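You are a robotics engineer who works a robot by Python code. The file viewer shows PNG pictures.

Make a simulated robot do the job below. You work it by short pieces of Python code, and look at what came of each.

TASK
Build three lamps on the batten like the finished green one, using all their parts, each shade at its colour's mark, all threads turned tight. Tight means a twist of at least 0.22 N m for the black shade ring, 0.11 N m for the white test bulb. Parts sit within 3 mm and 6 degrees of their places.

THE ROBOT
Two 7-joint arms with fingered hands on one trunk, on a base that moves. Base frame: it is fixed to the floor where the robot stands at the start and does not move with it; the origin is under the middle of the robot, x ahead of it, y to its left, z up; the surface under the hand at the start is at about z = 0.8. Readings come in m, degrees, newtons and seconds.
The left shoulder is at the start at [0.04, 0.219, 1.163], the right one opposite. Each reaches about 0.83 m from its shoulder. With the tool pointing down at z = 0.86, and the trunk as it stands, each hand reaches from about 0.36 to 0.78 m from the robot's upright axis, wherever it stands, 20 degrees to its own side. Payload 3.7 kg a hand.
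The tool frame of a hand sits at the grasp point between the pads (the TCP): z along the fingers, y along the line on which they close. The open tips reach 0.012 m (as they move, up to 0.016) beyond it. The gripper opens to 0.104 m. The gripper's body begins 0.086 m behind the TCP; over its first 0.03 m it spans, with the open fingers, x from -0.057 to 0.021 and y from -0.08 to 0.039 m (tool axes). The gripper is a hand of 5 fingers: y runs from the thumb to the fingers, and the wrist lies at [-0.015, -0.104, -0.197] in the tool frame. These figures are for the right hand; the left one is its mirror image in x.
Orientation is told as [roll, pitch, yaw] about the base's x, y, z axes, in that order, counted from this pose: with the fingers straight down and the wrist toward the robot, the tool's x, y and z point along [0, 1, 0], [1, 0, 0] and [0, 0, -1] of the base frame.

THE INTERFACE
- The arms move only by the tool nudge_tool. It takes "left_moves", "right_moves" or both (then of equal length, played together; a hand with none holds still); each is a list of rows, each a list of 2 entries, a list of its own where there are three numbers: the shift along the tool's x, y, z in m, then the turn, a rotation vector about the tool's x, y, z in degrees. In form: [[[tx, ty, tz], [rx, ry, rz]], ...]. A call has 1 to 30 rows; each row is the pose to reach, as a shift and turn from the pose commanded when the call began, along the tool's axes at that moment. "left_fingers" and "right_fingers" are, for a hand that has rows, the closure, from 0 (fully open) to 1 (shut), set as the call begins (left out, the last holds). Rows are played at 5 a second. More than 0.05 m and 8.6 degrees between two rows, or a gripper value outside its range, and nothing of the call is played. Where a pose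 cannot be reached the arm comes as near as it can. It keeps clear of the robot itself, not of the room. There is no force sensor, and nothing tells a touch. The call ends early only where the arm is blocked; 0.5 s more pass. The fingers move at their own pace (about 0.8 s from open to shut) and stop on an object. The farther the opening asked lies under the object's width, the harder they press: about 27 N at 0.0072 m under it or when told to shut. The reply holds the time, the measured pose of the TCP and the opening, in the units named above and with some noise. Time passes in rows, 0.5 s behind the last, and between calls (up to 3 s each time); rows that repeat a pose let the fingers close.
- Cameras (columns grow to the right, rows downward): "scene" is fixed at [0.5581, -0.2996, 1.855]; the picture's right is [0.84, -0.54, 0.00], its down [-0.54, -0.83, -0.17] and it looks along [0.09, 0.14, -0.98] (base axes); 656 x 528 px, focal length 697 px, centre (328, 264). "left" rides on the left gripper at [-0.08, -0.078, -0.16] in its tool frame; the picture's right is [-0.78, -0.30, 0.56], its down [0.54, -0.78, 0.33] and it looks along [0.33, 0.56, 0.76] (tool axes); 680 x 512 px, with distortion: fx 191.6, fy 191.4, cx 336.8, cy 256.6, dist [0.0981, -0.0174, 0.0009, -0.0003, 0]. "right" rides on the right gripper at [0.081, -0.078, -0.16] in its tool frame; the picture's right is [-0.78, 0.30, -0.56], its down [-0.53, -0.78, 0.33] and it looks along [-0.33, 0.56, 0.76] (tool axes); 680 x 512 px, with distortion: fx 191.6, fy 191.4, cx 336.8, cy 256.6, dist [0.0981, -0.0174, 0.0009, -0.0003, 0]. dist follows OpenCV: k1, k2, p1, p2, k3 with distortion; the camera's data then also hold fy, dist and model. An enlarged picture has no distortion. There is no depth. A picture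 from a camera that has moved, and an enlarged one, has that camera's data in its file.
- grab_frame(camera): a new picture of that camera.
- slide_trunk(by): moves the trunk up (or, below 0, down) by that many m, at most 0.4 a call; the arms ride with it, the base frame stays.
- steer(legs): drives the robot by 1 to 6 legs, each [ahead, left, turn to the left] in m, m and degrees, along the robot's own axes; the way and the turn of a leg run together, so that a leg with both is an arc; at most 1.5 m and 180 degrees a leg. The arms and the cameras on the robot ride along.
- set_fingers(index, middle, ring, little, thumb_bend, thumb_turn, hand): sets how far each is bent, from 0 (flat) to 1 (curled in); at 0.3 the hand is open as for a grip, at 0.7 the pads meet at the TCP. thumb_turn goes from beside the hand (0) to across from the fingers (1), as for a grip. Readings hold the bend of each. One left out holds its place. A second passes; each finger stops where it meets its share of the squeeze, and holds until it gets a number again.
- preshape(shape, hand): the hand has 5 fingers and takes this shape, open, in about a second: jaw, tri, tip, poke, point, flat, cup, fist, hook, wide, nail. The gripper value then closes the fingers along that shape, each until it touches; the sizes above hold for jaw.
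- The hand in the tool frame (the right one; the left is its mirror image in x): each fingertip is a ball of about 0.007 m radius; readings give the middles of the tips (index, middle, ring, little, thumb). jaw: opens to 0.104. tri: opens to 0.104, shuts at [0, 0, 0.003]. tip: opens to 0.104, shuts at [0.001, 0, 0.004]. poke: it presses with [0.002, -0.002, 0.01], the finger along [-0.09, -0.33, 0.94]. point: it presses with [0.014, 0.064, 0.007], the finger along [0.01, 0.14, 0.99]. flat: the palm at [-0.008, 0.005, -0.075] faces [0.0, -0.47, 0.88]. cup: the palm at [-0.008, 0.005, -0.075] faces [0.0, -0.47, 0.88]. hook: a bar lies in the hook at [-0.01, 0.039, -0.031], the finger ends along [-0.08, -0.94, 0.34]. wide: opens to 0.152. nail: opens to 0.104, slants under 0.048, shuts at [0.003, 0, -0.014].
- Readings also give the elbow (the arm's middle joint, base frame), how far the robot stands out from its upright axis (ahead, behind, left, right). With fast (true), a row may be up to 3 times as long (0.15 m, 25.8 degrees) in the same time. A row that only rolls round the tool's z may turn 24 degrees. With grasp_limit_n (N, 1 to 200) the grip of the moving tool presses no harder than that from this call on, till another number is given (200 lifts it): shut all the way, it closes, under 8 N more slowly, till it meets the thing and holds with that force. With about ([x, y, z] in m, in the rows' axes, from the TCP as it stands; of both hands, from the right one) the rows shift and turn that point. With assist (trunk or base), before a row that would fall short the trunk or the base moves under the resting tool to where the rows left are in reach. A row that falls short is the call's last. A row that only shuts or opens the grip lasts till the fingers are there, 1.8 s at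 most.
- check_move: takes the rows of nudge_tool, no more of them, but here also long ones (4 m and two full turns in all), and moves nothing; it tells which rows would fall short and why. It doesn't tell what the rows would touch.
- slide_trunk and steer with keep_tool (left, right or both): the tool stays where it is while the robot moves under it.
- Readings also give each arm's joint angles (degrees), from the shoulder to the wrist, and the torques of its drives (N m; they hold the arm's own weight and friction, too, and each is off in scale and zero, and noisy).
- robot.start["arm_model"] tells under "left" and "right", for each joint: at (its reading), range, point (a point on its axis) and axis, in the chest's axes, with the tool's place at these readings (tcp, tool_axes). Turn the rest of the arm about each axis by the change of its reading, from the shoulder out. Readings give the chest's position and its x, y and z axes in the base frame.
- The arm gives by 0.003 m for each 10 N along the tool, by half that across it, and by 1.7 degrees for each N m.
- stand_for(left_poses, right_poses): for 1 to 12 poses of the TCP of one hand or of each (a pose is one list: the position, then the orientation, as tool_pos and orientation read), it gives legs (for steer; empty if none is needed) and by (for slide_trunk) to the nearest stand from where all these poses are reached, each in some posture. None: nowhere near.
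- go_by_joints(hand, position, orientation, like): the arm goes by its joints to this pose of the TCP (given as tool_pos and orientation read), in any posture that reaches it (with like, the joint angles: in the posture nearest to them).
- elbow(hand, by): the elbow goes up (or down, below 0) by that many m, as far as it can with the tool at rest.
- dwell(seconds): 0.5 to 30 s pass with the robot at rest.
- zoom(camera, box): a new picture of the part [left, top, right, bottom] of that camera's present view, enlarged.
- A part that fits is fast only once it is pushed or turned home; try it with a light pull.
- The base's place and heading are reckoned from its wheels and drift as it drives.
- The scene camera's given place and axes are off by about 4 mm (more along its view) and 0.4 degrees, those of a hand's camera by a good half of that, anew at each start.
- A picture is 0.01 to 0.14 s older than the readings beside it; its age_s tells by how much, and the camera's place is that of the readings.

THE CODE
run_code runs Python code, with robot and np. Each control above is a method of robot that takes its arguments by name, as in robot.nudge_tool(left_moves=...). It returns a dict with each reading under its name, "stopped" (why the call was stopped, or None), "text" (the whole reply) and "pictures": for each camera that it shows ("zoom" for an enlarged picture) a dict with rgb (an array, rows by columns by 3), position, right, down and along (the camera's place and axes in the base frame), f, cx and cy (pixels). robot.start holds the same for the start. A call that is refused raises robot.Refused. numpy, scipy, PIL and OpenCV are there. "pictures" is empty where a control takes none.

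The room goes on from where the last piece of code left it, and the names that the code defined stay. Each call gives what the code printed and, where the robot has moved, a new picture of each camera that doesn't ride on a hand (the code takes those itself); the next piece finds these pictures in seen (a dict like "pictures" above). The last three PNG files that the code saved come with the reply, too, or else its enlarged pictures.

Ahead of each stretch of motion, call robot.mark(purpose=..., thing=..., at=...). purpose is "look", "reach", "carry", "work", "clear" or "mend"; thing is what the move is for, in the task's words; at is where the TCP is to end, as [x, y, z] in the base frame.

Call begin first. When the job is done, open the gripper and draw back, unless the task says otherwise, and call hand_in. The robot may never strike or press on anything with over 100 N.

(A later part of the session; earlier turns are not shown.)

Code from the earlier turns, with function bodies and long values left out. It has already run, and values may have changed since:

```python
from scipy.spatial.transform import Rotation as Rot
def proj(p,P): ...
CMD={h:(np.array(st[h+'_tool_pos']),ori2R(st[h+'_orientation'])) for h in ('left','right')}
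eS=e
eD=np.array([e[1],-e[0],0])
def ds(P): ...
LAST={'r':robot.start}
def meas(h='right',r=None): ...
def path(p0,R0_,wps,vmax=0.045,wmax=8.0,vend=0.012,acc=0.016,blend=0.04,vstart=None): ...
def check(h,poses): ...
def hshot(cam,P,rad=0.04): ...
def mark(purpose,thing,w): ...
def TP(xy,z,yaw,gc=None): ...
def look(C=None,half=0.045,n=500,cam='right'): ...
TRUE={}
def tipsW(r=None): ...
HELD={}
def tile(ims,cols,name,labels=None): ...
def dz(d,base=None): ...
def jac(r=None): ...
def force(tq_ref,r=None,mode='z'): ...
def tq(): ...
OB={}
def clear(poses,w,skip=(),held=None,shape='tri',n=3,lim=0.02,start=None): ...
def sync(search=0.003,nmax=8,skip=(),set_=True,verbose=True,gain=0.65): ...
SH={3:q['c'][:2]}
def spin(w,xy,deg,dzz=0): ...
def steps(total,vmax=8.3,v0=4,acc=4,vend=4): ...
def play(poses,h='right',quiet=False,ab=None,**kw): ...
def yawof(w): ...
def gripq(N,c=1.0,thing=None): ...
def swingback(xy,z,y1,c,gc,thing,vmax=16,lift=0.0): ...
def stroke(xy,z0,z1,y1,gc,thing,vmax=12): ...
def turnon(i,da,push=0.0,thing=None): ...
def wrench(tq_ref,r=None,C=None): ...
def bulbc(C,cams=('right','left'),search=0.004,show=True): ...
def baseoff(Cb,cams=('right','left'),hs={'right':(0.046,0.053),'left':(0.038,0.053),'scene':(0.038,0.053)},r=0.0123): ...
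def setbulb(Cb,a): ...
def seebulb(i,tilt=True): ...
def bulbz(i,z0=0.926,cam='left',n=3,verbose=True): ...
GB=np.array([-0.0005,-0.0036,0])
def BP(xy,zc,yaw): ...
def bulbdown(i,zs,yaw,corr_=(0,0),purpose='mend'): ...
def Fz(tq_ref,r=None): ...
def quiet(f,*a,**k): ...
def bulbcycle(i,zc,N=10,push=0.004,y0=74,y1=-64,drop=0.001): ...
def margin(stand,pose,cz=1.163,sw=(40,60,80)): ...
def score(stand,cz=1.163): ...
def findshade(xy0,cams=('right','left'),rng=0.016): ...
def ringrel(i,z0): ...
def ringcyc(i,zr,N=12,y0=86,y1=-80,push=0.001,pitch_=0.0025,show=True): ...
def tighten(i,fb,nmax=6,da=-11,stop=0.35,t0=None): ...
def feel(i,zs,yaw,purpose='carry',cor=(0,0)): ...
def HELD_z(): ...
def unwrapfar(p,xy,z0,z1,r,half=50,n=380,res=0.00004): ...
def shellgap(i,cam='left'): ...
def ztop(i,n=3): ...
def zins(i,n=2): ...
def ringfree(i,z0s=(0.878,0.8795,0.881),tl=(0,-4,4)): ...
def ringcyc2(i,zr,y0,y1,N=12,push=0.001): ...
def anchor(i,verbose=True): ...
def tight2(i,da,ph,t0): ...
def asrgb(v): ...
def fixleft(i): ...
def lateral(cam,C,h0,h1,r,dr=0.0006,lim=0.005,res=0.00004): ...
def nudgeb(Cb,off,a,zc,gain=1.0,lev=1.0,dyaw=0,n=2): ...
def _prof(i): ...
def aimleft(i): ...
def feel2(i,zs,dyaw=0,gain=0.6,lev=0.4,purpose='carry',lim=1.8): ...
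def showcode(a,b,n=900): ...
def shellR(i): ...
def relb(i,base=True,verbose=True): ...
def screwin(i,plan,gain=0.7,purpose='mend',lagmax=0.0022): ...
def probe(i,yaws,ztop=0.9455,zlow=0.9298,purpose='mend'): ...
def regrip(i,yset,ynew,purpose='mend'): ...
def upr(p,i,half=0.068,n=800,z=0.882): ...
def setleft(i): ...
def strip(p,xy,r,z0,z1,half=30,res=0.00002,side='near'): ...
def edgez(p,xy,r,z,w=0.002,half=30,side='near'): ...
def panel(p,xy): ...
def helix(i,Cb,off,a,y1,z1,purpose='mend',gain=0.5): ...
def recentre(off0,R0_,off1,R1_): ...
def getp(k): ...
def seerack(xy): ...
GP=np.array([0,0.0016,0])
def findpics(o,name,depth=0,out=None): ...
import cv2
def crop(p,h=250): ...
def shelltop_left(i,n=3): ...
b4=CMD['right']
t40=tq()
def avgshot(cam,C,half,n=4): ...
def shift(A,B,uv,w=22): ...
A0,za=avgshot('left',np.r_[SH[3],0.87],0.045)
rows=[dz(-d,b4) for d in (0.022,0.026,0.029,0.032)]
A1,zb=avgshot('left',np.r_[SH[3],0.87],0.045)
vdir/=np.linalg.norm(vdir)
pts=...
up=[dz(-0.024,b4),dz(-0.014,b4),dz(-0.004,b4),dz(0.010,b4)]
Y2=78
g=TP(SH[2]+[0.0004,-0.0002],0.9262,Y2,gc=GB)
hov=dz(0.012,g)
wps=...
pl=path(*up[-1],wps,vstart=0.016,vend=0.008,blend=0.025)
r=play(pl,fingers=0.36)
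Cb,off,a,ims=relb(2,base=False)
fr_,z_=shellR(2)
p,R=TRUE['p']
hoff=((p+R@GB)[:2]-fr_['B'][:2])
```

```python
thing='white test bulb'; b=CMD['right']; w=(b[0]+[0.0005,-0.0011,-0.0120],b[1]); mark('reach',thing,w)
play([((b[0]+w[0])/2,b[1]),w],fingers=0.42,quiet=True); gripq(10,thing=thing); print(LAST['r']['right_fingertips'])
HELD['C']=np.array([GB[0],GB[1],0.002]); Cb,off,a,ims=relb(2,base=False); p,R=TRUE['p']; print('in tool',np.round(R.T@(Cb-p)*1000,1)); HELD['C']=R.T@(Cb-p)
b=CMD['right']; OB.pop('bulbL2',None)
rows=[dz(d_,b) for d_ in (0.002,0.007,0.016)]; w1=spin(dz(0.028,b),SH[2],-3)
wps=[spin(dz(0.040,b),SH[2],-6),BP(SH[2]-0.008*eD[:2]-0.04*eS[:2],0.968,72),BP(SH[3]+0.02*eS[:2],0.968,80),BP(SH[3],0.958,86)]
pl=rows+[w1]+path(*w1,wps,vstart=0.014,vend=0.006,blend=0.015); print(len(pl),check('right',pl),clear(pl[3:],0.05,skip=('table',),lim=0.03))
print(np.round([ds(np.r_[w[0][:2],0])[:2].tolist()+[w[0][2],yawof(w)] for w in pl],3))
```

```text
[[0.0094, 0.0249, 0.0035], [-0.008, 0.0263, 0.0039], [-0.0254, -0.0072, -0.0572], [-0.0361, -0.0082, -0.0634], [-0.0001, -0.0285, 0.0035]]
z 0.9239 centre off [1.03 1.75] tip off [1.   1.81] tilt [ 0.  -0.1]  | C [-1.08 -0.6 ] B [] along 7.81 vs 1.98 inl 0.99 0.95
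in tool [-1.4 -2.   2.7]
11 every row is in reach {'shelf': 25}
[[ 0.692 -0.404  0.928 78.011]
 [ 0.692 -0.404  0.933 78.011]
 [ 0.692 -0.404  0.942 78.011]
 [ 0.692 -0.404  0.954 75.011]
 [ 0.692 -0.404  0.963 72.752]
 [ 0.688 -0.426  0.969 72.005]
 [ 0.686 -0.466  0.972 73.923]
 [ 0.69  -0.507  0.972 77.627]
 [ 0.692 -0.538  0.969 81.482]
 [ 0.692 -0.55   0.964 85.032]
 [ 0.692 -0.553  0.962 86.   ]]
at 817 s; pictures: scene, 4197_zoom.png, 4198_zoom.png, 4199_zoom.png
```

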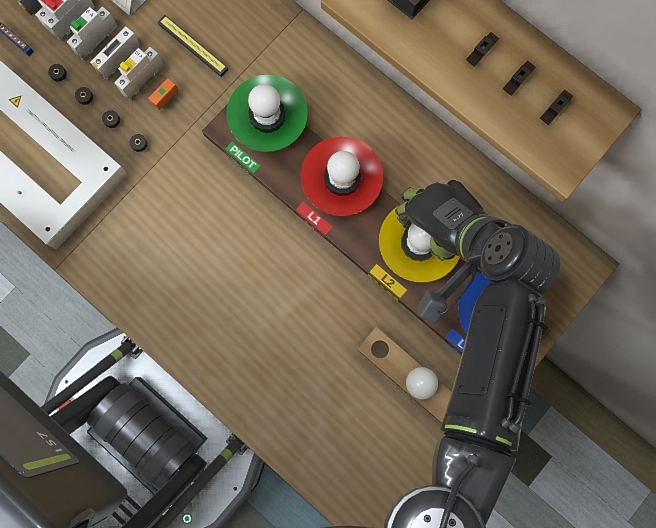

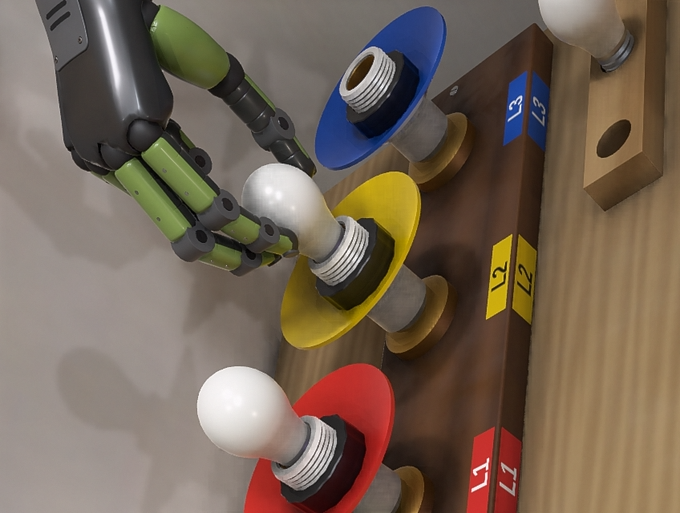

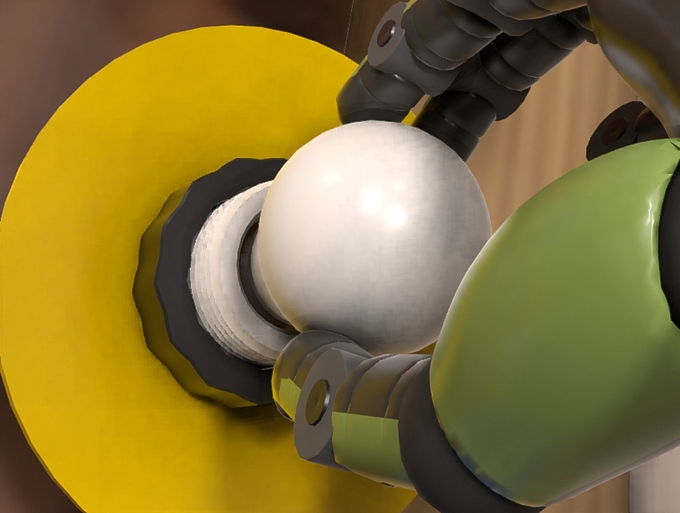

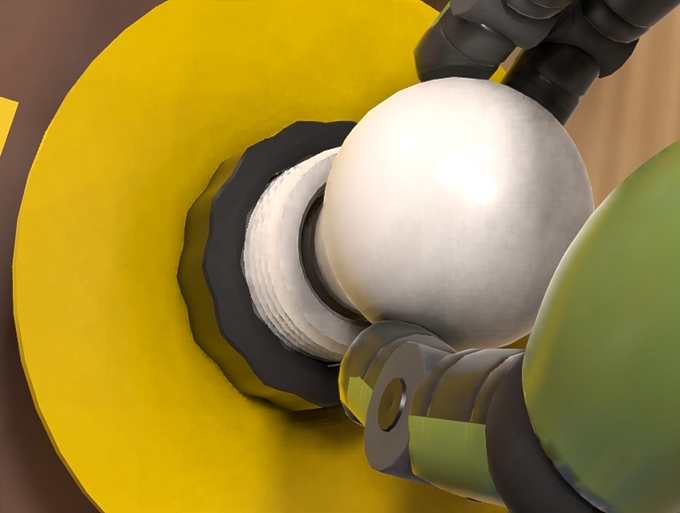

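```python
mark('carry','white test bulb for L3',pl[-1]); r=play(pl)
sync(); quiet(setleft,3); Cb,off,a,ims=relb(3); setbulb(Cb,a); tile(ims,1,'b.png')
tile([look(Cb-[0,0,0.04],0.04,600)[1]['rgb'],look(Cb-[0,0,0.04],0.045,600,'left')[1]['rgb']],2,'a.png')
```

```text
t=819.8 right pos [ 0.8176 -0.3435  0.9642] ori [ -0.2   0.  101.7] err mm [ 0.2 -2.5  2.3] deg [ 0.04 -0.2  -0.29] open 0.0369 q [92.9, 39.1, -98.8, 33.1, 134.1, -89.4, -92.9] chest z 1.1597 
locate right lab3:0.2 screwR:0.3 lab2:0.2 lab1:0.1 pbulb:0.3 labP:0.1 shift [-0.8 -1.6 -0.6] [ 0.03 -0.11  0.06] sd 0.4
true [ 0.8171 -0.3421  0.9629] [ -0.04   0.   101.99] minus cmd mm [-0.27 -1.08  0.92] deg [ 0.01 -0.04  0.  ]
z 0.9609 centre off [ 0.82 -0.65] tip off [-0.06 -1.5 ] tilt [1. 1.] seen | C [-0.08  1.04] B [0.94 0.79] along -0.38 vs -0.09 inl 0.96 0.94
centre in tool mm [ 0.73 -1.26  1.61] axis in tool [-1.35  0.75]
at 820 s; pictures: scene, b.png, a.png
```

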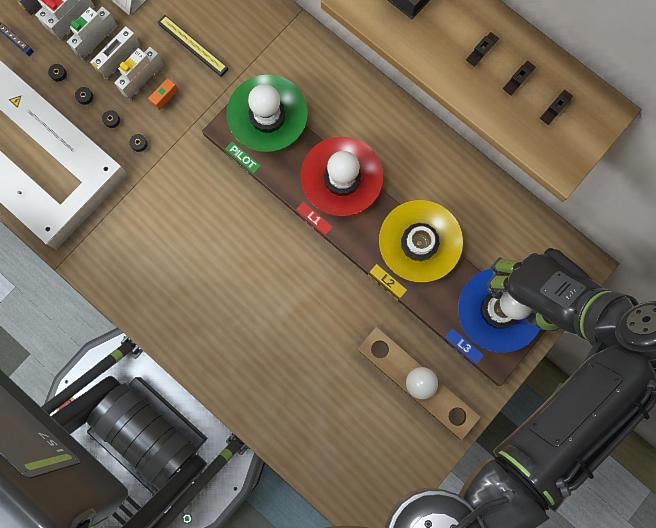

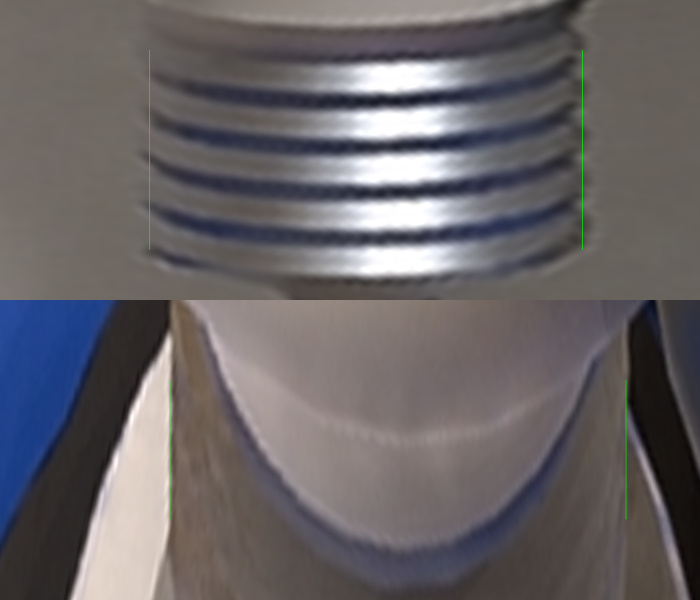

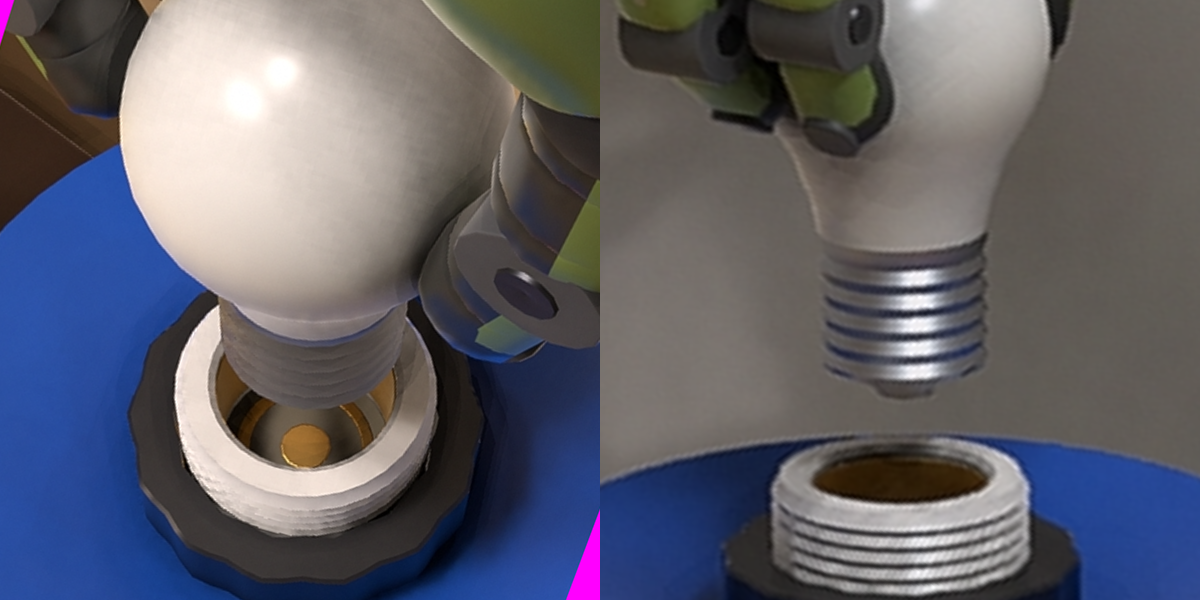

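```python
thing='white test bulb on L3'
rows=nudgeb(Cb,off,a,0.955,gain=0.8,lev=1.0); mark('carry',thing,BP(SH[3],0.926,86)); play(rows,quiet=True)
Cb,off,a,ims=relb(3); setbulb(Cb,a)
Cb,off,a,F=feel2(3,[0.950,0.9455,0.941,0.937,0.9335,0.930,0.9272],gain=0.5,lev=0.0,purpose='carry')
```

```text
z 0.9544 centre off [ 0.76 -1.04] tip off [ 0.62 -1.3 ] tilt [0.2 0.3] seen | C [0.22 1.21] B [0.46 1.24] along -0.89 vs -0.42 inl 0.96 0.96
centre in tool mm [-0.07 -1.92  1.33] axis in tool [-1.5   0.66]
asked 0.9500 Fz 0.5 z 0.9498 centre off [-0.36  0.48] tip off [-0.65  0.33] tilt [0.3 0.2] seen | C [-0.12 -0.57] B [ 0.14 -0.71] along 0.26 vs 0.18 inl 0.96 0.96
asked 0.9455 Fz -0.1 z 0.9449 centre off [-0.48 -0.28] tip off [-0.31 -0.44] tilt [-0.2  0.2] seen | C [ 0.57 -0.22] B [ 0.58 -0.  ] along -0.22 vs -0.51 inl 0.96 0.92
asked 0.9410 Fz 0.3 z 0.9419 centre off [ 0.23 -0.02] tip off [0.19 0.27] tilt [ 0.  -0.3] seen | C [-0.07  0.2 ] B [-0.22  0.02] along 0.55 vs 0.12 inl 0.96 0.83
asked 0.9370 Fz 0.5 z 0.9371 centre off [ 0.15 -0.11] tip off [-0.01  0.57] tilt [ 0.2 -0.8] seen | C [0.05 0.19] B [-0.26 -0.29] along 0.40 vs -0.00 inl 0.96 0.90
asked 0.9335 Fz 1.1 z 0.9333 centre off [ 0.66 -0.23] tip off [ 0.47 -0.47] tilt [0.2 0.3]  | C [-0.2   0.67] B [-0.22] along 0.52 vs 0.19 inl 0.96 0.82
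asked 0.9300 Fz 5.7 z 0.9334 centre off [ 0.45 -0.03] tip off [ 0.34 -0.15] tilt [0.1 0.1]  | C [-0.21  0.39] B [-0.14] along 0.63 vs 0.23 inl 0.96 0.86
at 825 s; pictures: scene, a.png
```

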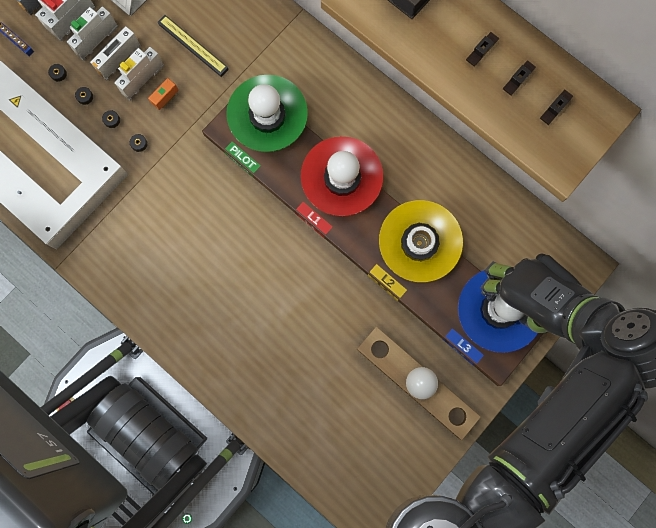

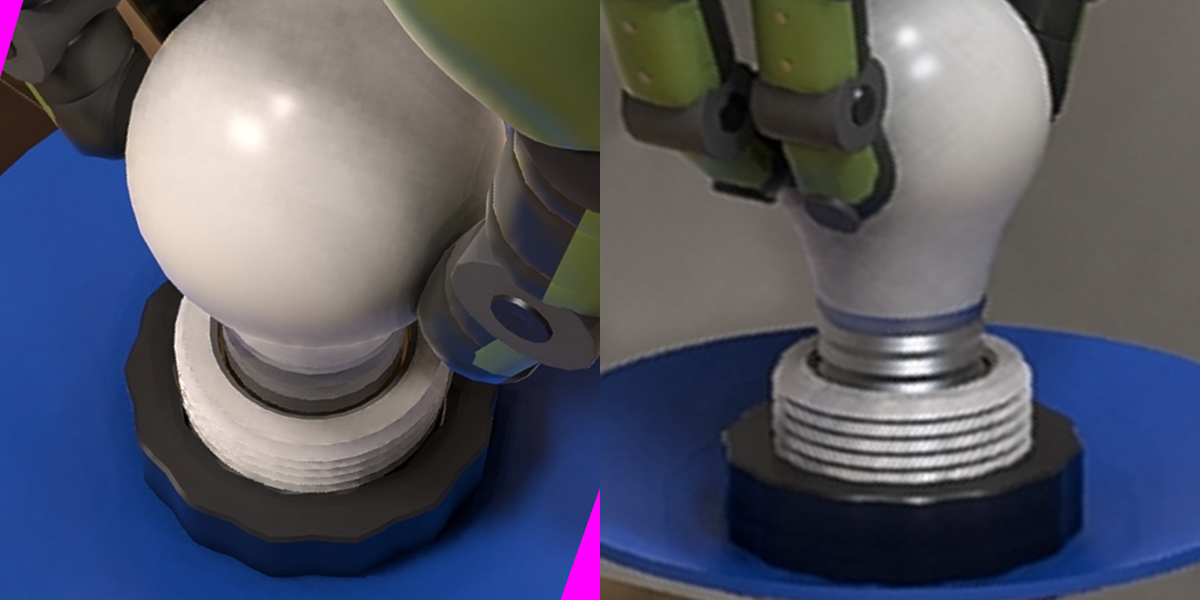

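```python
thing='white test bulb on L3'; z=CMD['right'][0][2]; tB0=tq()
b=CMD['right']; y0=yawof(b); A=steps(-60-y0,vmax=14); ab=b[1].T@(np.r_[SH[3],b[0][2]]-b[0]); ab[2]=0
print(y0,ab)
r=stroke(SH[3],z+0.0018,z+0.0006,-60,GB,thing,vmax=14); print(r['right_fingertips'],tq()[6])
Cb,off,a,ims=relb(3,base=False)
tile([look(Cb-[0,0,0.03],0.04,600)[1]['rgb'],look(Cb-[0,0,0.03],0.045,600,'left')[1]['rgb']],2,'a.png')
```

```text
86.00797810449077 [-0.0013 -0.0028  0.    ]
t=828.0 right pos [ 0.8184 -0.3444  0.9345] ori [ -1.2  -1.1 -44.1] err mm [-2.5 -0.3  1.7] deg [-0.25 -0.26 -0.09] open 0.0359 q [106.0, 40.8, -121.8, 83.1, 66.8, -79.9, 106.2] chest z 1.1616 
[[0.0084, 0.0244, 0.0036], [-0.008, 0.0239, 0.0041], [-0.0248, -0.0031, -0.0648], [-0.0369, -0.0054, -0.0715], [0.0, -0.0292, 0.0031]] 0.19
z 0.9320 centre off [ 0.47 -0.26] tip off [ 1.06 -0.36] tilt [-0.7  0.1]  | C [-0.16 -0.44] B [] along 0.53 vs 0.26 inl 0.97 0.81
at 828 s; pictures: scene, a.png
```

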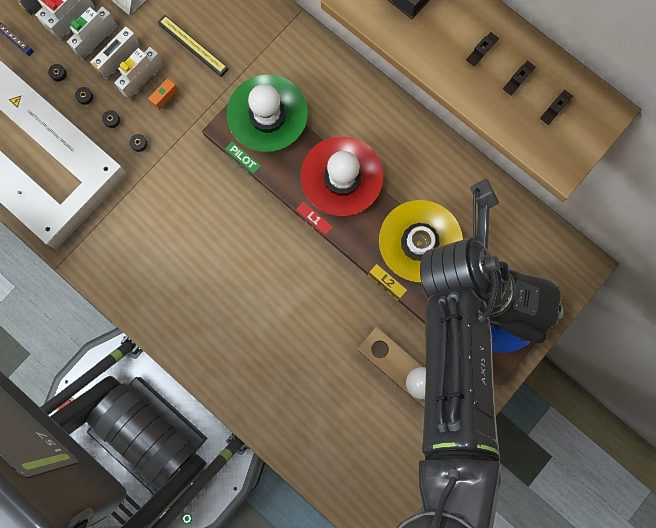

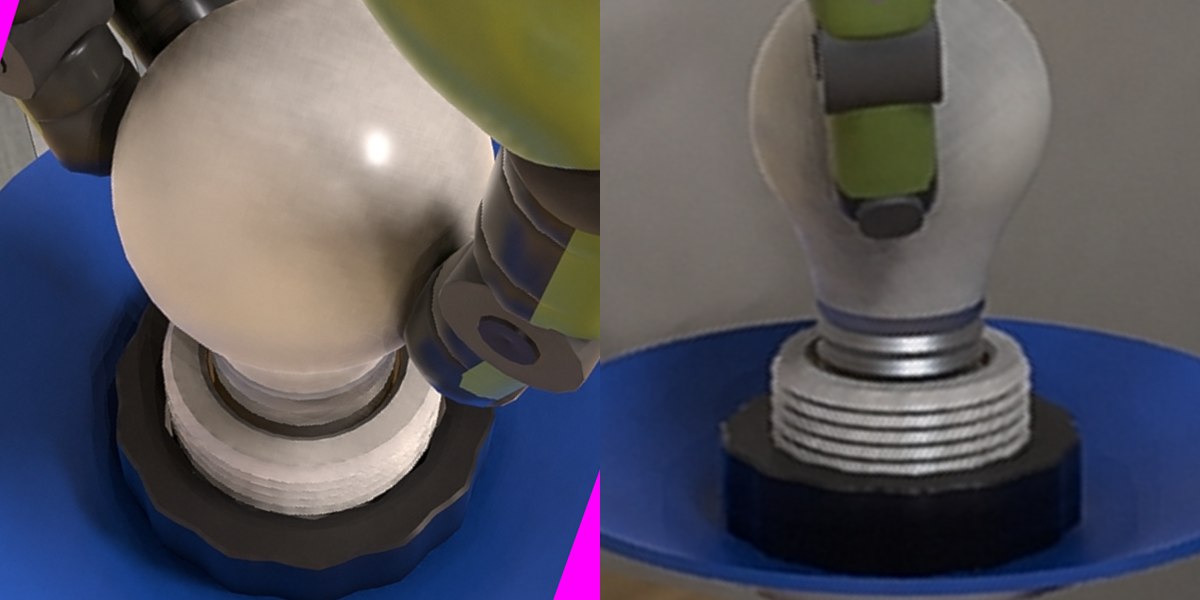

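```python
def bulbcyc2(i,zc,y0,y1,N=10,push=0.0006,c=0.42):
    thing='white test bulb on L%d'%i
    swingback(SH[i],zc+0.0025,y0,c,GB,thing,vmax=18); quiet(sync,nmax=6)
    HELD.update(C=np.array([GB[0],GB[1],0.0025]),a=np.array([0,0,-1.]))
    Cb,off,a,ims=relb(i,base=False,verbose=False); p,R=TRUE['p']; o=R.T@(Cb-p)
    assert abs(o[:2]-GB[:2]).max()<0.004 and -0.001<o[2]<0.006,o
    gripq(N,thing=thing); z=CMD['right'][0][2]; drop=min(0.003*(y0-y1)/360,max(0,Cb[2]-0.9245))
    r=quiet(stroke,SH[i],z-push,z-push-drop,y1,GB,thing,vmax=14); T=np.array(r['right_fingertips'])
    C2,off,a,ims=relb(i,base=False,verbose=False)
    print('z before %.4f after %.4f j7 %.2f thumb x %.1f'%(Cb[2],C2[2],tq()[6],T[4,0]*1000),'grip at',np.round(o*1000,1),'off',np.round(off*1000,1)); return Cb[2],C2[2]
zc=0.9321
for k in range(3):
    za,zb=bulbcyc2(3,zc,86,-60); zc-=0.00122
    if abs(zb-zc)>0.0008: break
tile([look(np.r_[SH[3],0.90],0.04,600)[1]['rgb'],look(np.r_[SH[3],0.90],0.045,600,'left')[1]['rgb']],2,'a.png')
```

```text
z before 0.9320 after 0.9305 j7 0.21 thumb x -1.2 grip at [-0.1 -4.2  1.8] off [ 0.4 -0.2]
z before 0.9306 after 0.9291 j7 0.17 thumb x -1.0 grip at [ 0.9 -3.2  1.3] off [ 0.2 -0.1]
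z before 0.9291 after 0.9276 j7 0.26 thumb x -0.2 grip at [-0.2 -4.3  2.5] off [ 0.2 -0. ]
at 851 s; pictures: scene, a.png
```

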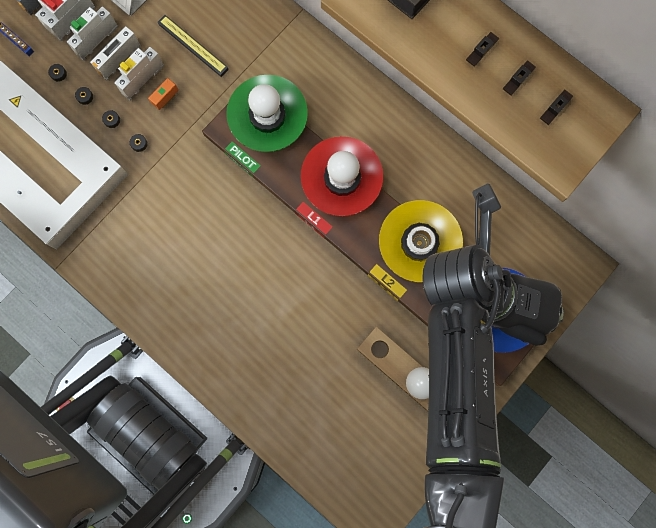

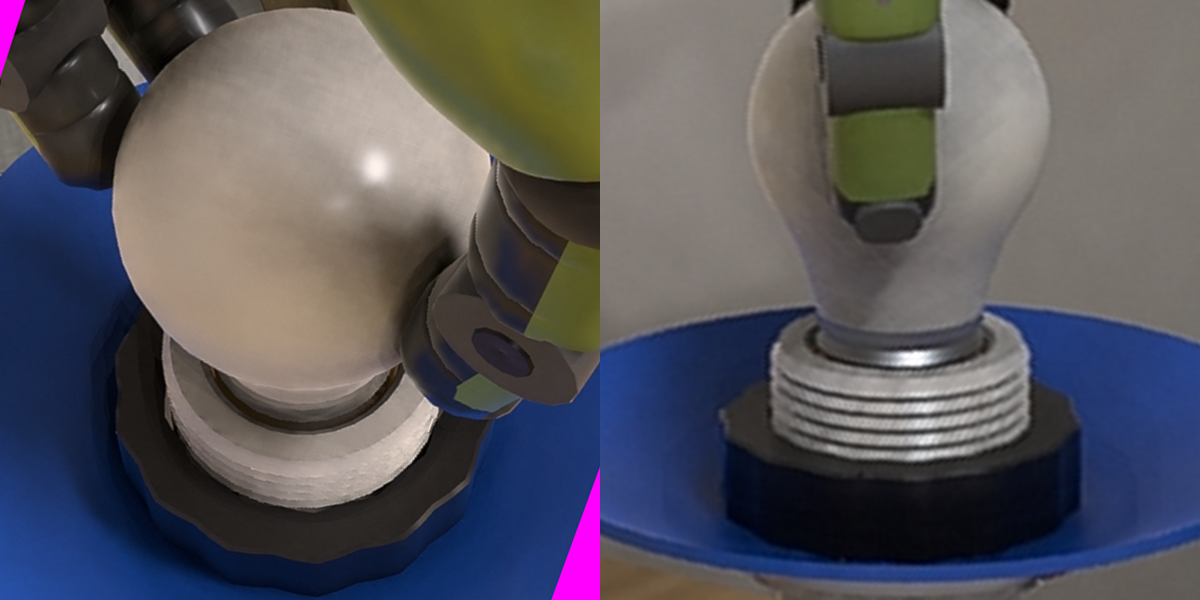

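```python
def bulbcyc2(i,zc,y0,y1,N=10,push=0.0006,c=0.42):
    thing='white test bulb on L%d'%i
    swingback(SH[i],zc+0.0027,y0,c,GB,thing,vmax=18); quiet(sync,nmax=6)
    HELD.update(C=np.array([GB[0],GB[1],0.0025]),a=np.array([0,0,-1.]))
    Cb,off,a,ims=relb(i,base=False,verbose=False); p,R=TRUE['p']; o=R.T@(Cb-p)
    assert abs(o[:2]-GB[:2]).max()<0.004 and -0.001<o[2]<0.006,o
    gripq(N,thing=thing); z=CMD['right'][0][2]; drop=min(0.0036*(y0-y1)/360,max(0,Cb[2]-0.9245))
    r=quiet(stroke,SH[i],z-push,z-push-drop,y1,GB,thing,vmax=14); T=np.array(r['right_fingertips'])
    C2,off,a,ims=relb(i,base=False,verbose=False)
    print('z before %.4f after %.4f j7 %.2f thumb x %.1f'%(Cb[2],C2[2],tq()[6],T[4,0]*1000),'grip at',np.round(o*1000,1),'off',np.round(off*1000,1)); return Cb[2],C2[2]
za,zb=bulbcyc2(3,0.9276,86,-60)
za,zb=bulbcyc2(3,0.9261,80,-30)
tile([look(np.r_[SH[3],0.90],0.04,600)[1]['rgb'],look(np.r_[SH[3],0.90],0.045,600,'left')[1]['rgb']],2,'a.png')
```

```text
z before 0.9279 after 0.9262 j7 0.16 thumb x -0.6 grip at [ 1.  -2.8  2.3] off [ 0.1 -0.1]
z before 0.9262 after 0.9249 j7 0.22 thumb x 0.1 grip at [-0.5 -4.5  2.7] off [ 0.4 -0.1]
at 865 s; pictures: scene, a.png
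```

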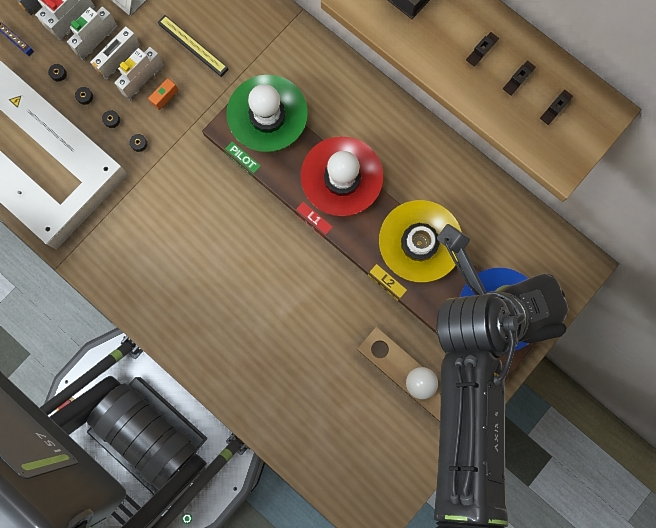

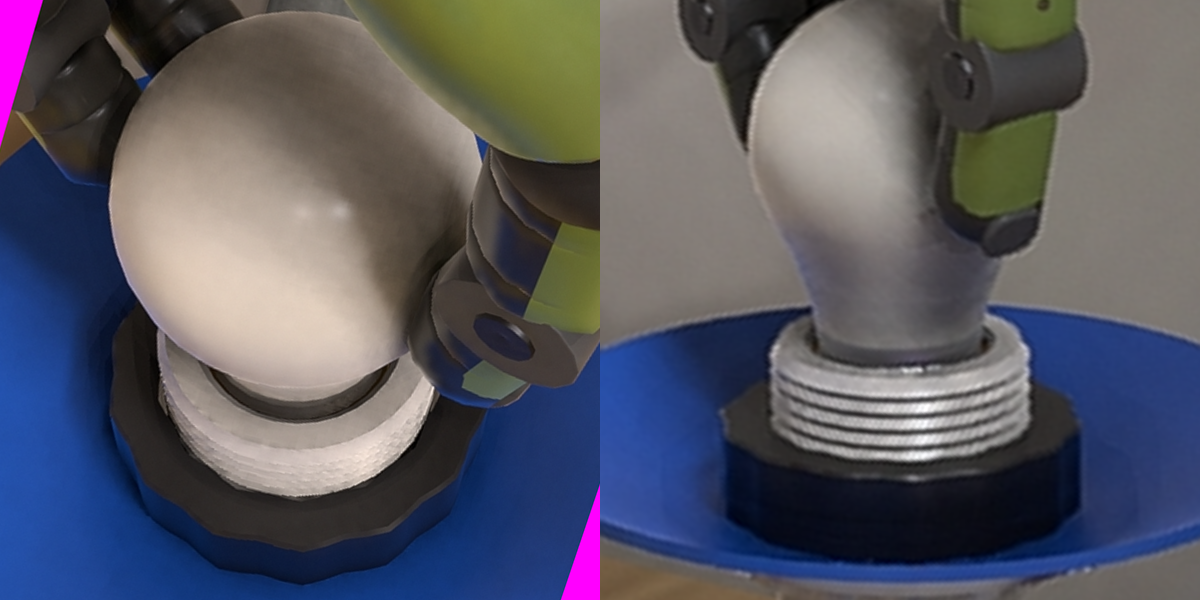

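```python
def tqa(n=8):
    v=[]
    for k in range(n):
        r=robot.grab_frame(camera='right')
        if 'right_joint torques' in r: v.append(r['right_joint torques'])
    return (np.mean(v,0),np.std(v,0)) if v else (tq(),None)
za,zb=bulbcyc2(3,0.9250,66,22,N=16)
m,s=tqa(); print(m,s); T3=m
def tightb(i,da,t0):
    r=quiet(turnon,i,da,0.0,'white test bulb on L%d'%i); T=np.array(r['right_fingertips']); m,s=tqa(4); rr=dict(r); rr['right_joint torques']=m
    x=quiet(wrench,t0,rr); p,R=meas(); e=Rot.from_matrix(R@CMD['right'][1].T).as_rotvec(degrees=True)
    Cb,off,a,ims=relb(i,base=False,verbose=False)
    print('yaw %.0f z %.4f j7 %.2f (d %.2f) Mz %.2f F %s lag %.2f thumb x %.1f fingers x %.1f'%(yawof(CMD['right']),Cb[2],m[6],m[6]-t0[6],x[5],np.round(x[:3],1),e[2],T[4,0]*1000,(T[0,0]+T[1,0])*500)); return m[6]-t0[6],x[5]
for k in range(4):
    d7,mz=tightb(3,-10,T3)
    if abs(d7)>0.2 or abs(mz)>0.25: break
tile([look(np.r_[SH[3],0.90],0.04,600)[1]['rgb'],look(np.r_[SH[3],0.90],0.045,600,'left')[1]['rgb']],2,'a.png')
```

```text
z before 0.9250 after 0.9247 j7 0.20 thumb x 0.3 grip at [ 0.7 -4.2  2.8] off [0.3 0. ]
[16.41 -0.63  5.95 -1.51 -0.43  1.42  0.2 ] None
yaw 12 z 0.9246 j7 0.15 (d -0.05) Mz -0.10 F [ 1.  -1.2  0.7] lag 0.01 thumb x -0.9 fingers x 0.2
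yaw 2 z 0.9243 j7 0.36 (d 0.16) Mz -0.52 F [ 0.1 -0.4  1. ] lag 0.01 thumb x -1.2 fingers x 0.3
at 873 s; pictures: scene, a.png
```

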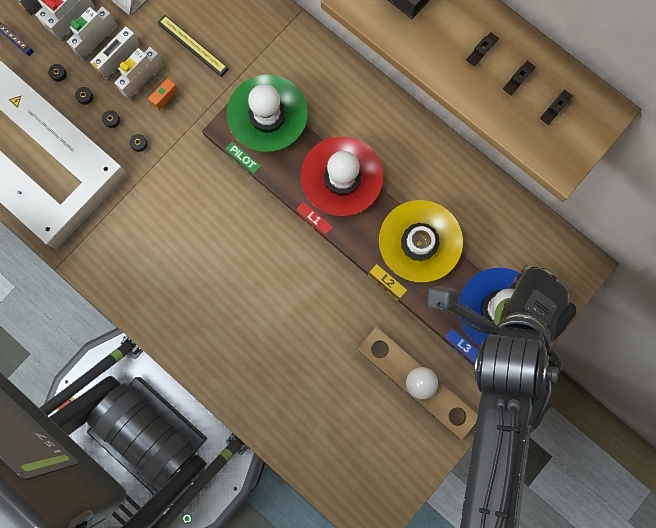

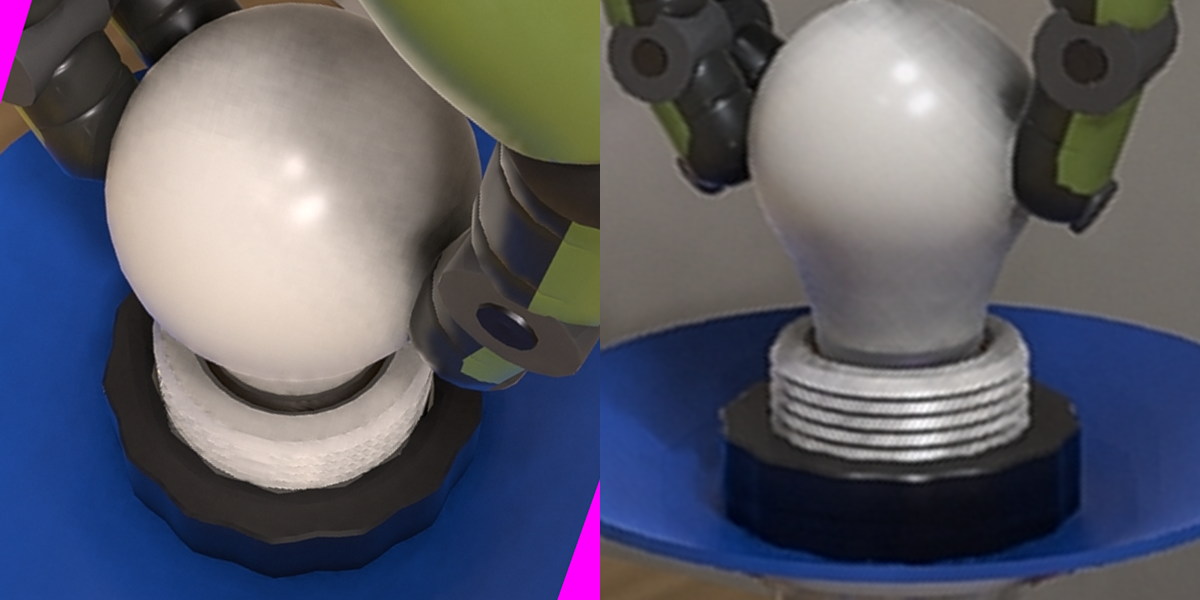

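```python
def tightb(i,da,t0):
    r=quiet(turnon,i,da,0.0,'white test bulb on L%d'%i); T=np.array(r['right_fingertips']); m=tq()
    x=quiet(wrench,t0); p,R=meas(); e=Rot.from_matrix(R@CMD['right'][1].T).as_rotvec(degrees=True)
    Cb,off,a,ims=relb(i,base=False,verbose=False)
    print('yaw %.0f z %.4f j7 %.2f (d %.2f) Mz %.2f F %s lag %.2f thumb x %.1f fingers x %.1f'%(yawof(CMD['right']),Cb[2],m[6],m[6]-t0[6],x[5],np.round(x[:3],1),e[2],T[4,0]*1000,(T[0,0]+T[1,0])*500),np.round(m-t0,2)); return m[6]-t0[6],x[5]
print(np.round(jac()[5],2),np.round(jac()[:3,6],3))
for k in range(2):
    d7,mz=tightb(3,-8,T3)
    if abs(d7)>0.3: break
tile([look(np.r_[SH[3],0.90],0.04,600)[1]['rgb'],look(np.r_[SH[3],0.90],0.045,600,'left')[1]['rgb']],2,'a.png')
```

```text
[ 0.   -1.    0.05  0.98 -0.18  0.35 -0.8 ] [0.011 0.036 0.009]
yaw -6 z 0.9241 j7 0.30 (d 0.10) Mz -0.55 F [-0.4 -0.3  0.8] lag 0.11 thumb x -1.2 fingers x -0.2 [-0.6  -0.5   0.21 -0.6  -0.61 -0.86  0.1 ]
yaw -14 z 0.9242 j7 0.59 (d 0.39) Mz -0.89 F [0.7 1.2 1. ] lag 0.31 thumb x -1.5 fingers x -0.2 [-0.14 -1.08  0.65 -0.44 -0.76 -0.7   0.39]
at 875 s; pictures: scene, a.png
```

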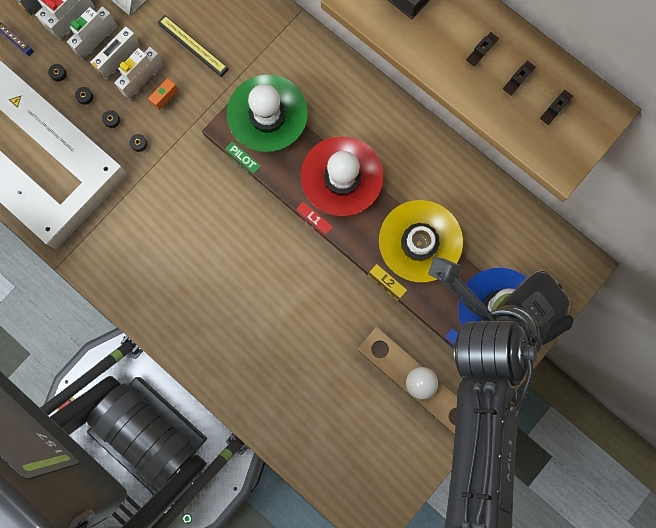

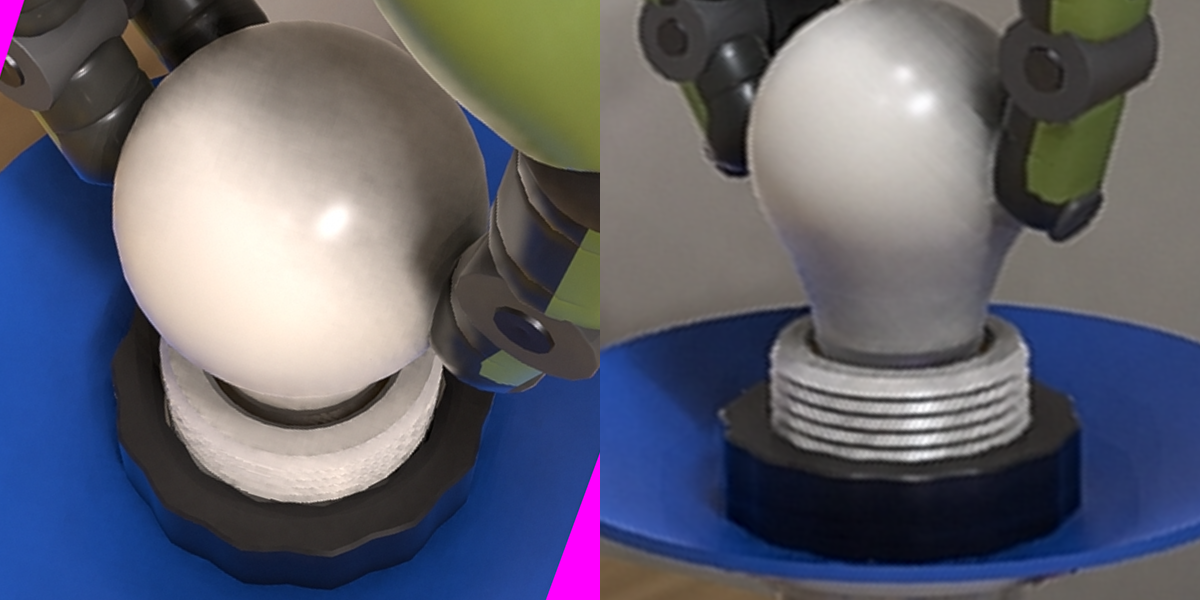

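```python
for k in range(2):
    r=robot.dwell(seconds=0.5); LAST['r']=r; T=np.array(r['right_fingertips']); p,R=meas(); e=Rot.from_matrix(R@CMD['right'][1].T).as_rotvec(degrees=True)
    print(np.round(tq()-T3,2),'lag %.2f thumb x %.1f'%(e[2],T[4,0]*1000))
```

```text
[ 0.13 -0.92  0.57 -0.47 -0.61 -0.6   0.34] lag 0.21 thumb x -1.5
[ 0.2  -0.75  0.55 -0.41 -0.5  -0.53  0.38] lag 0.31 thumb x -1.5
at 876 s; pictures: scene
```

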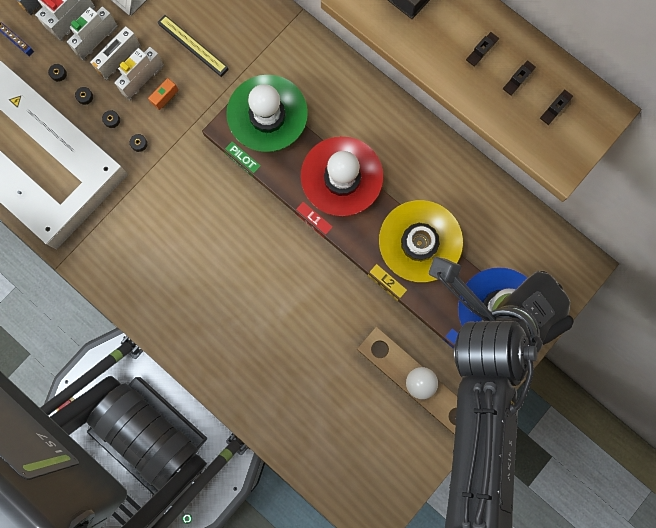

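```python
OB['bulbL3']=[('s',np.r_[SH[3],0.9244],0.0235)]
b=CMD['right']; y0=yawof(b); up=spin(dz(0.036,b),SH[3],6); hov=TP(SH[2],0.915,45,gc=GP)
rel=[b,b,dz(0.004,b),spin(dz(0.018,b),SH[3],2),up]
wps=[TP(SH[3]+0.035*eS[:2],0.976,8,gc=GB),TP(SH[2]-0.035*eS[:2],0.955,32,gc=GP),TP(SH[2],0.930,45,gc=GP),hov]
pl=path(*up,wps,vstart=0.02,vend=0.008,blend=0.025); print(len(pl),check('right',rel+pl),clear(rel[2:],0.062,skip=('table',),lim=0.03),clear(pl,0.062,skip=('table',),lim=0.03,start=up),clear(pl,0.03,skip=('table',),lim=0.03,start=up))
print(np.round([ds(np.r_[w[0][:2],0])[:2].tolist()+[w[0][2],yawof(w)] for w in pl],3))
```

```text
10 every row is in reach {'bulbL3': 3, 'L3': 29} {'bulbL3': 17, 'L2': 18} {'bulbL3': 8, 'L2': 10}
[[ 0.695 -0.548  0.966 -4.846]
 [ 0.695 -0.535  0.97   0.831]
 [ 0.695 -0.518  0.974  7.927]
 [ 0.694 -0.497  0.97  15.024]
 [ 0.692 -0.474  0.964 22.12 ]
 [ 0.691 -0.452  0.957 29.216]
 [ 0.691 -0.432  0.947 36.313]
 [ 0.691 -0.415  0.935 42.62 ]
 [ 0.691 -0.408  0.922 45.   ]
 [ 0.691 -0.408  0.915 45.   ]]
at 876 s; pictures: scene
```

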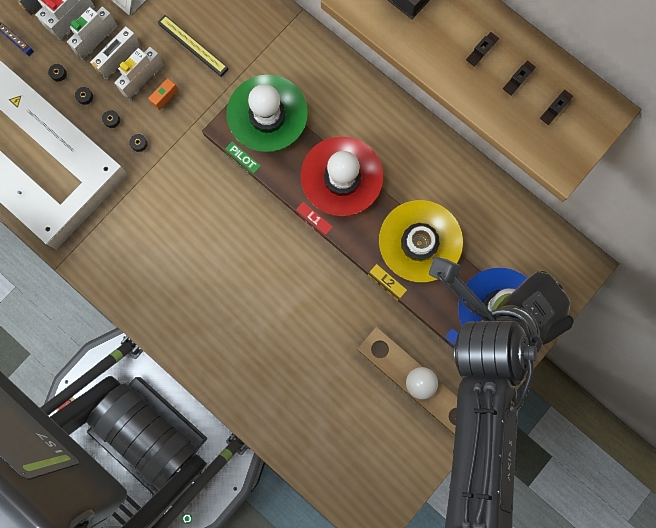

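```python
mark('clear','white test bulb on L3',up); play(rel,fingers=0.42,quiet=True)
mark('reach','shell on L2',TP(SH[2],0.905,45,gc=GP)); r=play(pl,fingers=0.865); print(r['right_fingertips']); sync(); anchor(2); quiet(setleft,2)
T=tipsW(); print(np.round((T[[0,1,4],:2]-SH[2])*1000,1),np.round(np.linalg.norm(T[[0,1,4],:2]-SH[2],axis=1)*1000,1),T[[0,1,4],2])
tile([look(np.r_[SH[2],0.895],0.04,600)[1]['rgb'],look(np.r_[SH[2],0.895],0.045,600,'left')[1]['rgb'],look(np.r_[SH[3],0.905],0.045,600,'left')[1]['rgb']],3,'a.png')
```

```text
t=880.6 right pos [ 0.7765 -0.2039  0.9171] ori [-0.3  0.1 60.8] err mm [ 0.  -1.6  2.1] deg [-0.23 -0.21 -0.19] open 0.0144 q [89.8, 47.4, -98.7, 82.6, 98.9, -44.9, -13.5] chest z 1.1634 
[[0.0096, 0.014, 0.004], [-0.0087, 0.0141, 0.0031], [-0.0249, -0.0064, -0.0556], [-0.0365, -0.0085, -0.0618], [0.0006, -0.0155, 0.0037]]
locate right lab2:0.3 lab1:0.6 pbulb:0.1 labP:0.3 shift [-1.1 -0.6 -1.1] [-0.04 -0.01  0.01] sd 0.43
true [ 0.7775 -0.2034  0.9158] [-0.09  0.1  61.1 ] minus cmd mm [ 1.02 -1.1   0.75] deg [-0.13 -0.03  0.11]
anchor shift [-1.6  0.3  0.5] inl 0.90 n 109 true-cmd [ 0.3 -0.3  0.4]
[[ -1.4  14.5]
 [ 14.6   5.7]
 [ -7.8 -15.7]] [14.5 15.7 17.5] [0.9119 0.9128 0.9122]
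at 881 s; pictures: scene, a.png
```

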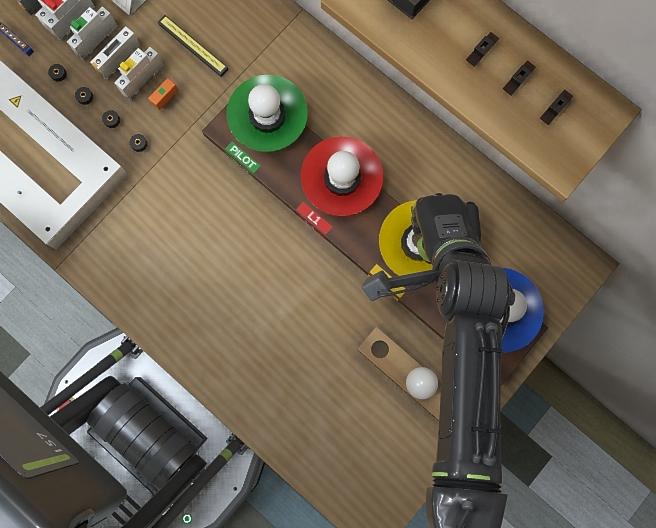

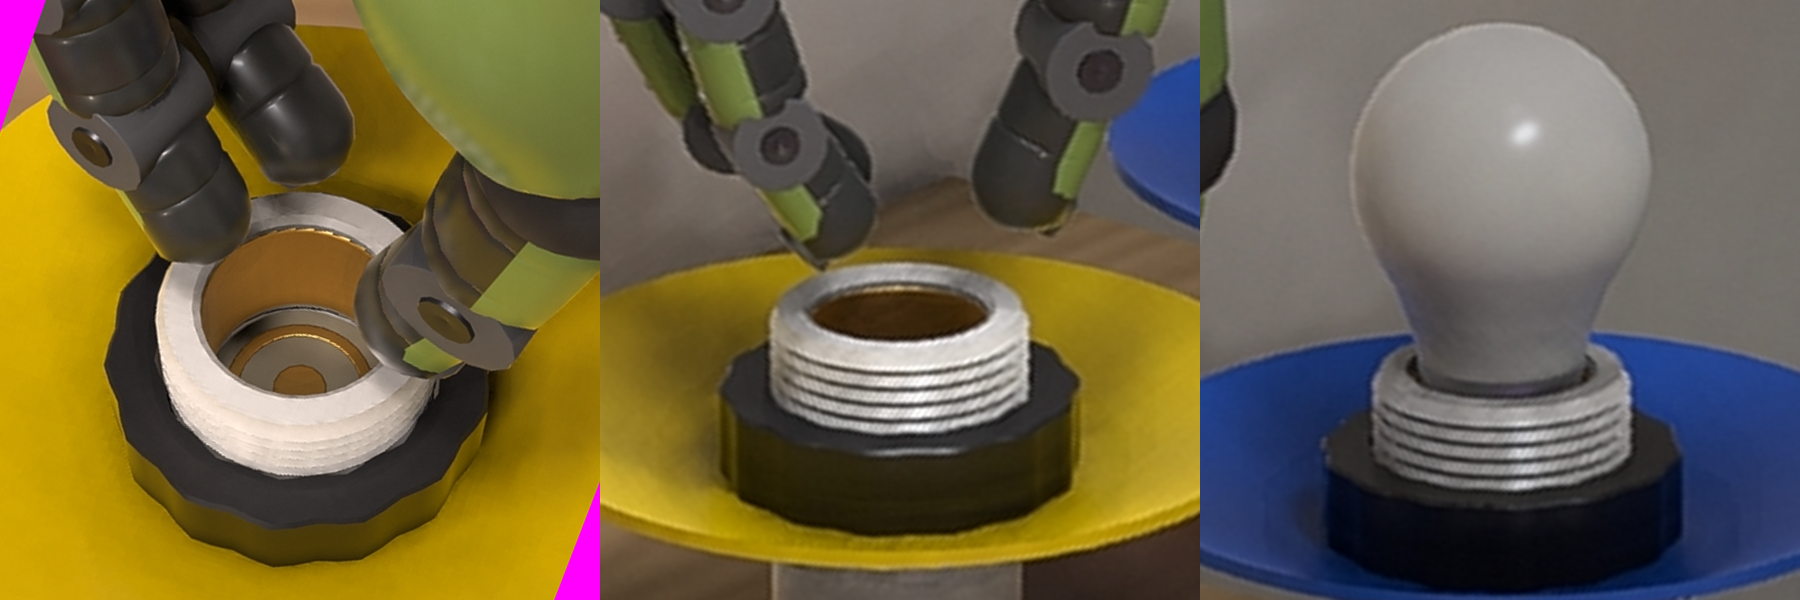

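```python
b4=(CMD['right'][0]+[0.0004,0.0007,0],CMD['right'][1]); t40=tq()
rows=[dz(-d,b4) for d in (0.005,0.009,0.012,0.016,0.021,0.026,0.030,0.033)]
mark('work','shell on L2',rows[-1]); r=play(rows,quiet=True); print(force(t40)); print(np.round(r['right_fingertips'],4)); print(meas()[0])
tile([look(np.r_[SH[2],0.895],0.04,600)[1]['rgb'],look(np.r_[SH[2],0.885],0.055,600,'left')[1]['rgb']],2,'a.png')
up=[dz(-0.024,b4),dz(-0.014,b4),dz(-0.004,b4),dz(0.010,b4)]
Y1=78; g=TP(SH[1]+[0.0004,-0.0002],0.9262,Y1,gc=GB); hov=dz(0.012,g)
wps=[TP(SH[2],0.955,52,gc=GB),TP(SH[2]-0.02*eD[:2]+0.05*eS[:2],0.978,62,gc=GB),TP(SH[1]-0.012*eD[:2]-0.02*eS[:2],0.978,70,gc=GB),TP(SH[1],0.955,73,gc=GB),hov]
pl=path(*up[-1],wps,vstart=0.016,vend=0.008,blend=0.025); print(len(pl),check('right',up+pl),clear(pl,0.066,skip=('table',),lim=0.03,start=up[-1]))
```

```text
Fz 27.9 | F(robot axes) [-1.7 -0.9 29.3]
[[ 0.0084  0.0108  0.0033]
 [-0.009   0.0128  0.0032]
 [-0.0249 -0.0064 -0.0556]
 [-0.0365 -0.0085 -0.0618]
 [-0.0015 -0.0177  0.0027]]
[ 0.7789 -0.1997  0.9049]
8 every row is in reach {'bulbL1': 5, 'shelf': 20, 'L2': 27}
at 883 s; pictures: scene, a.png
```

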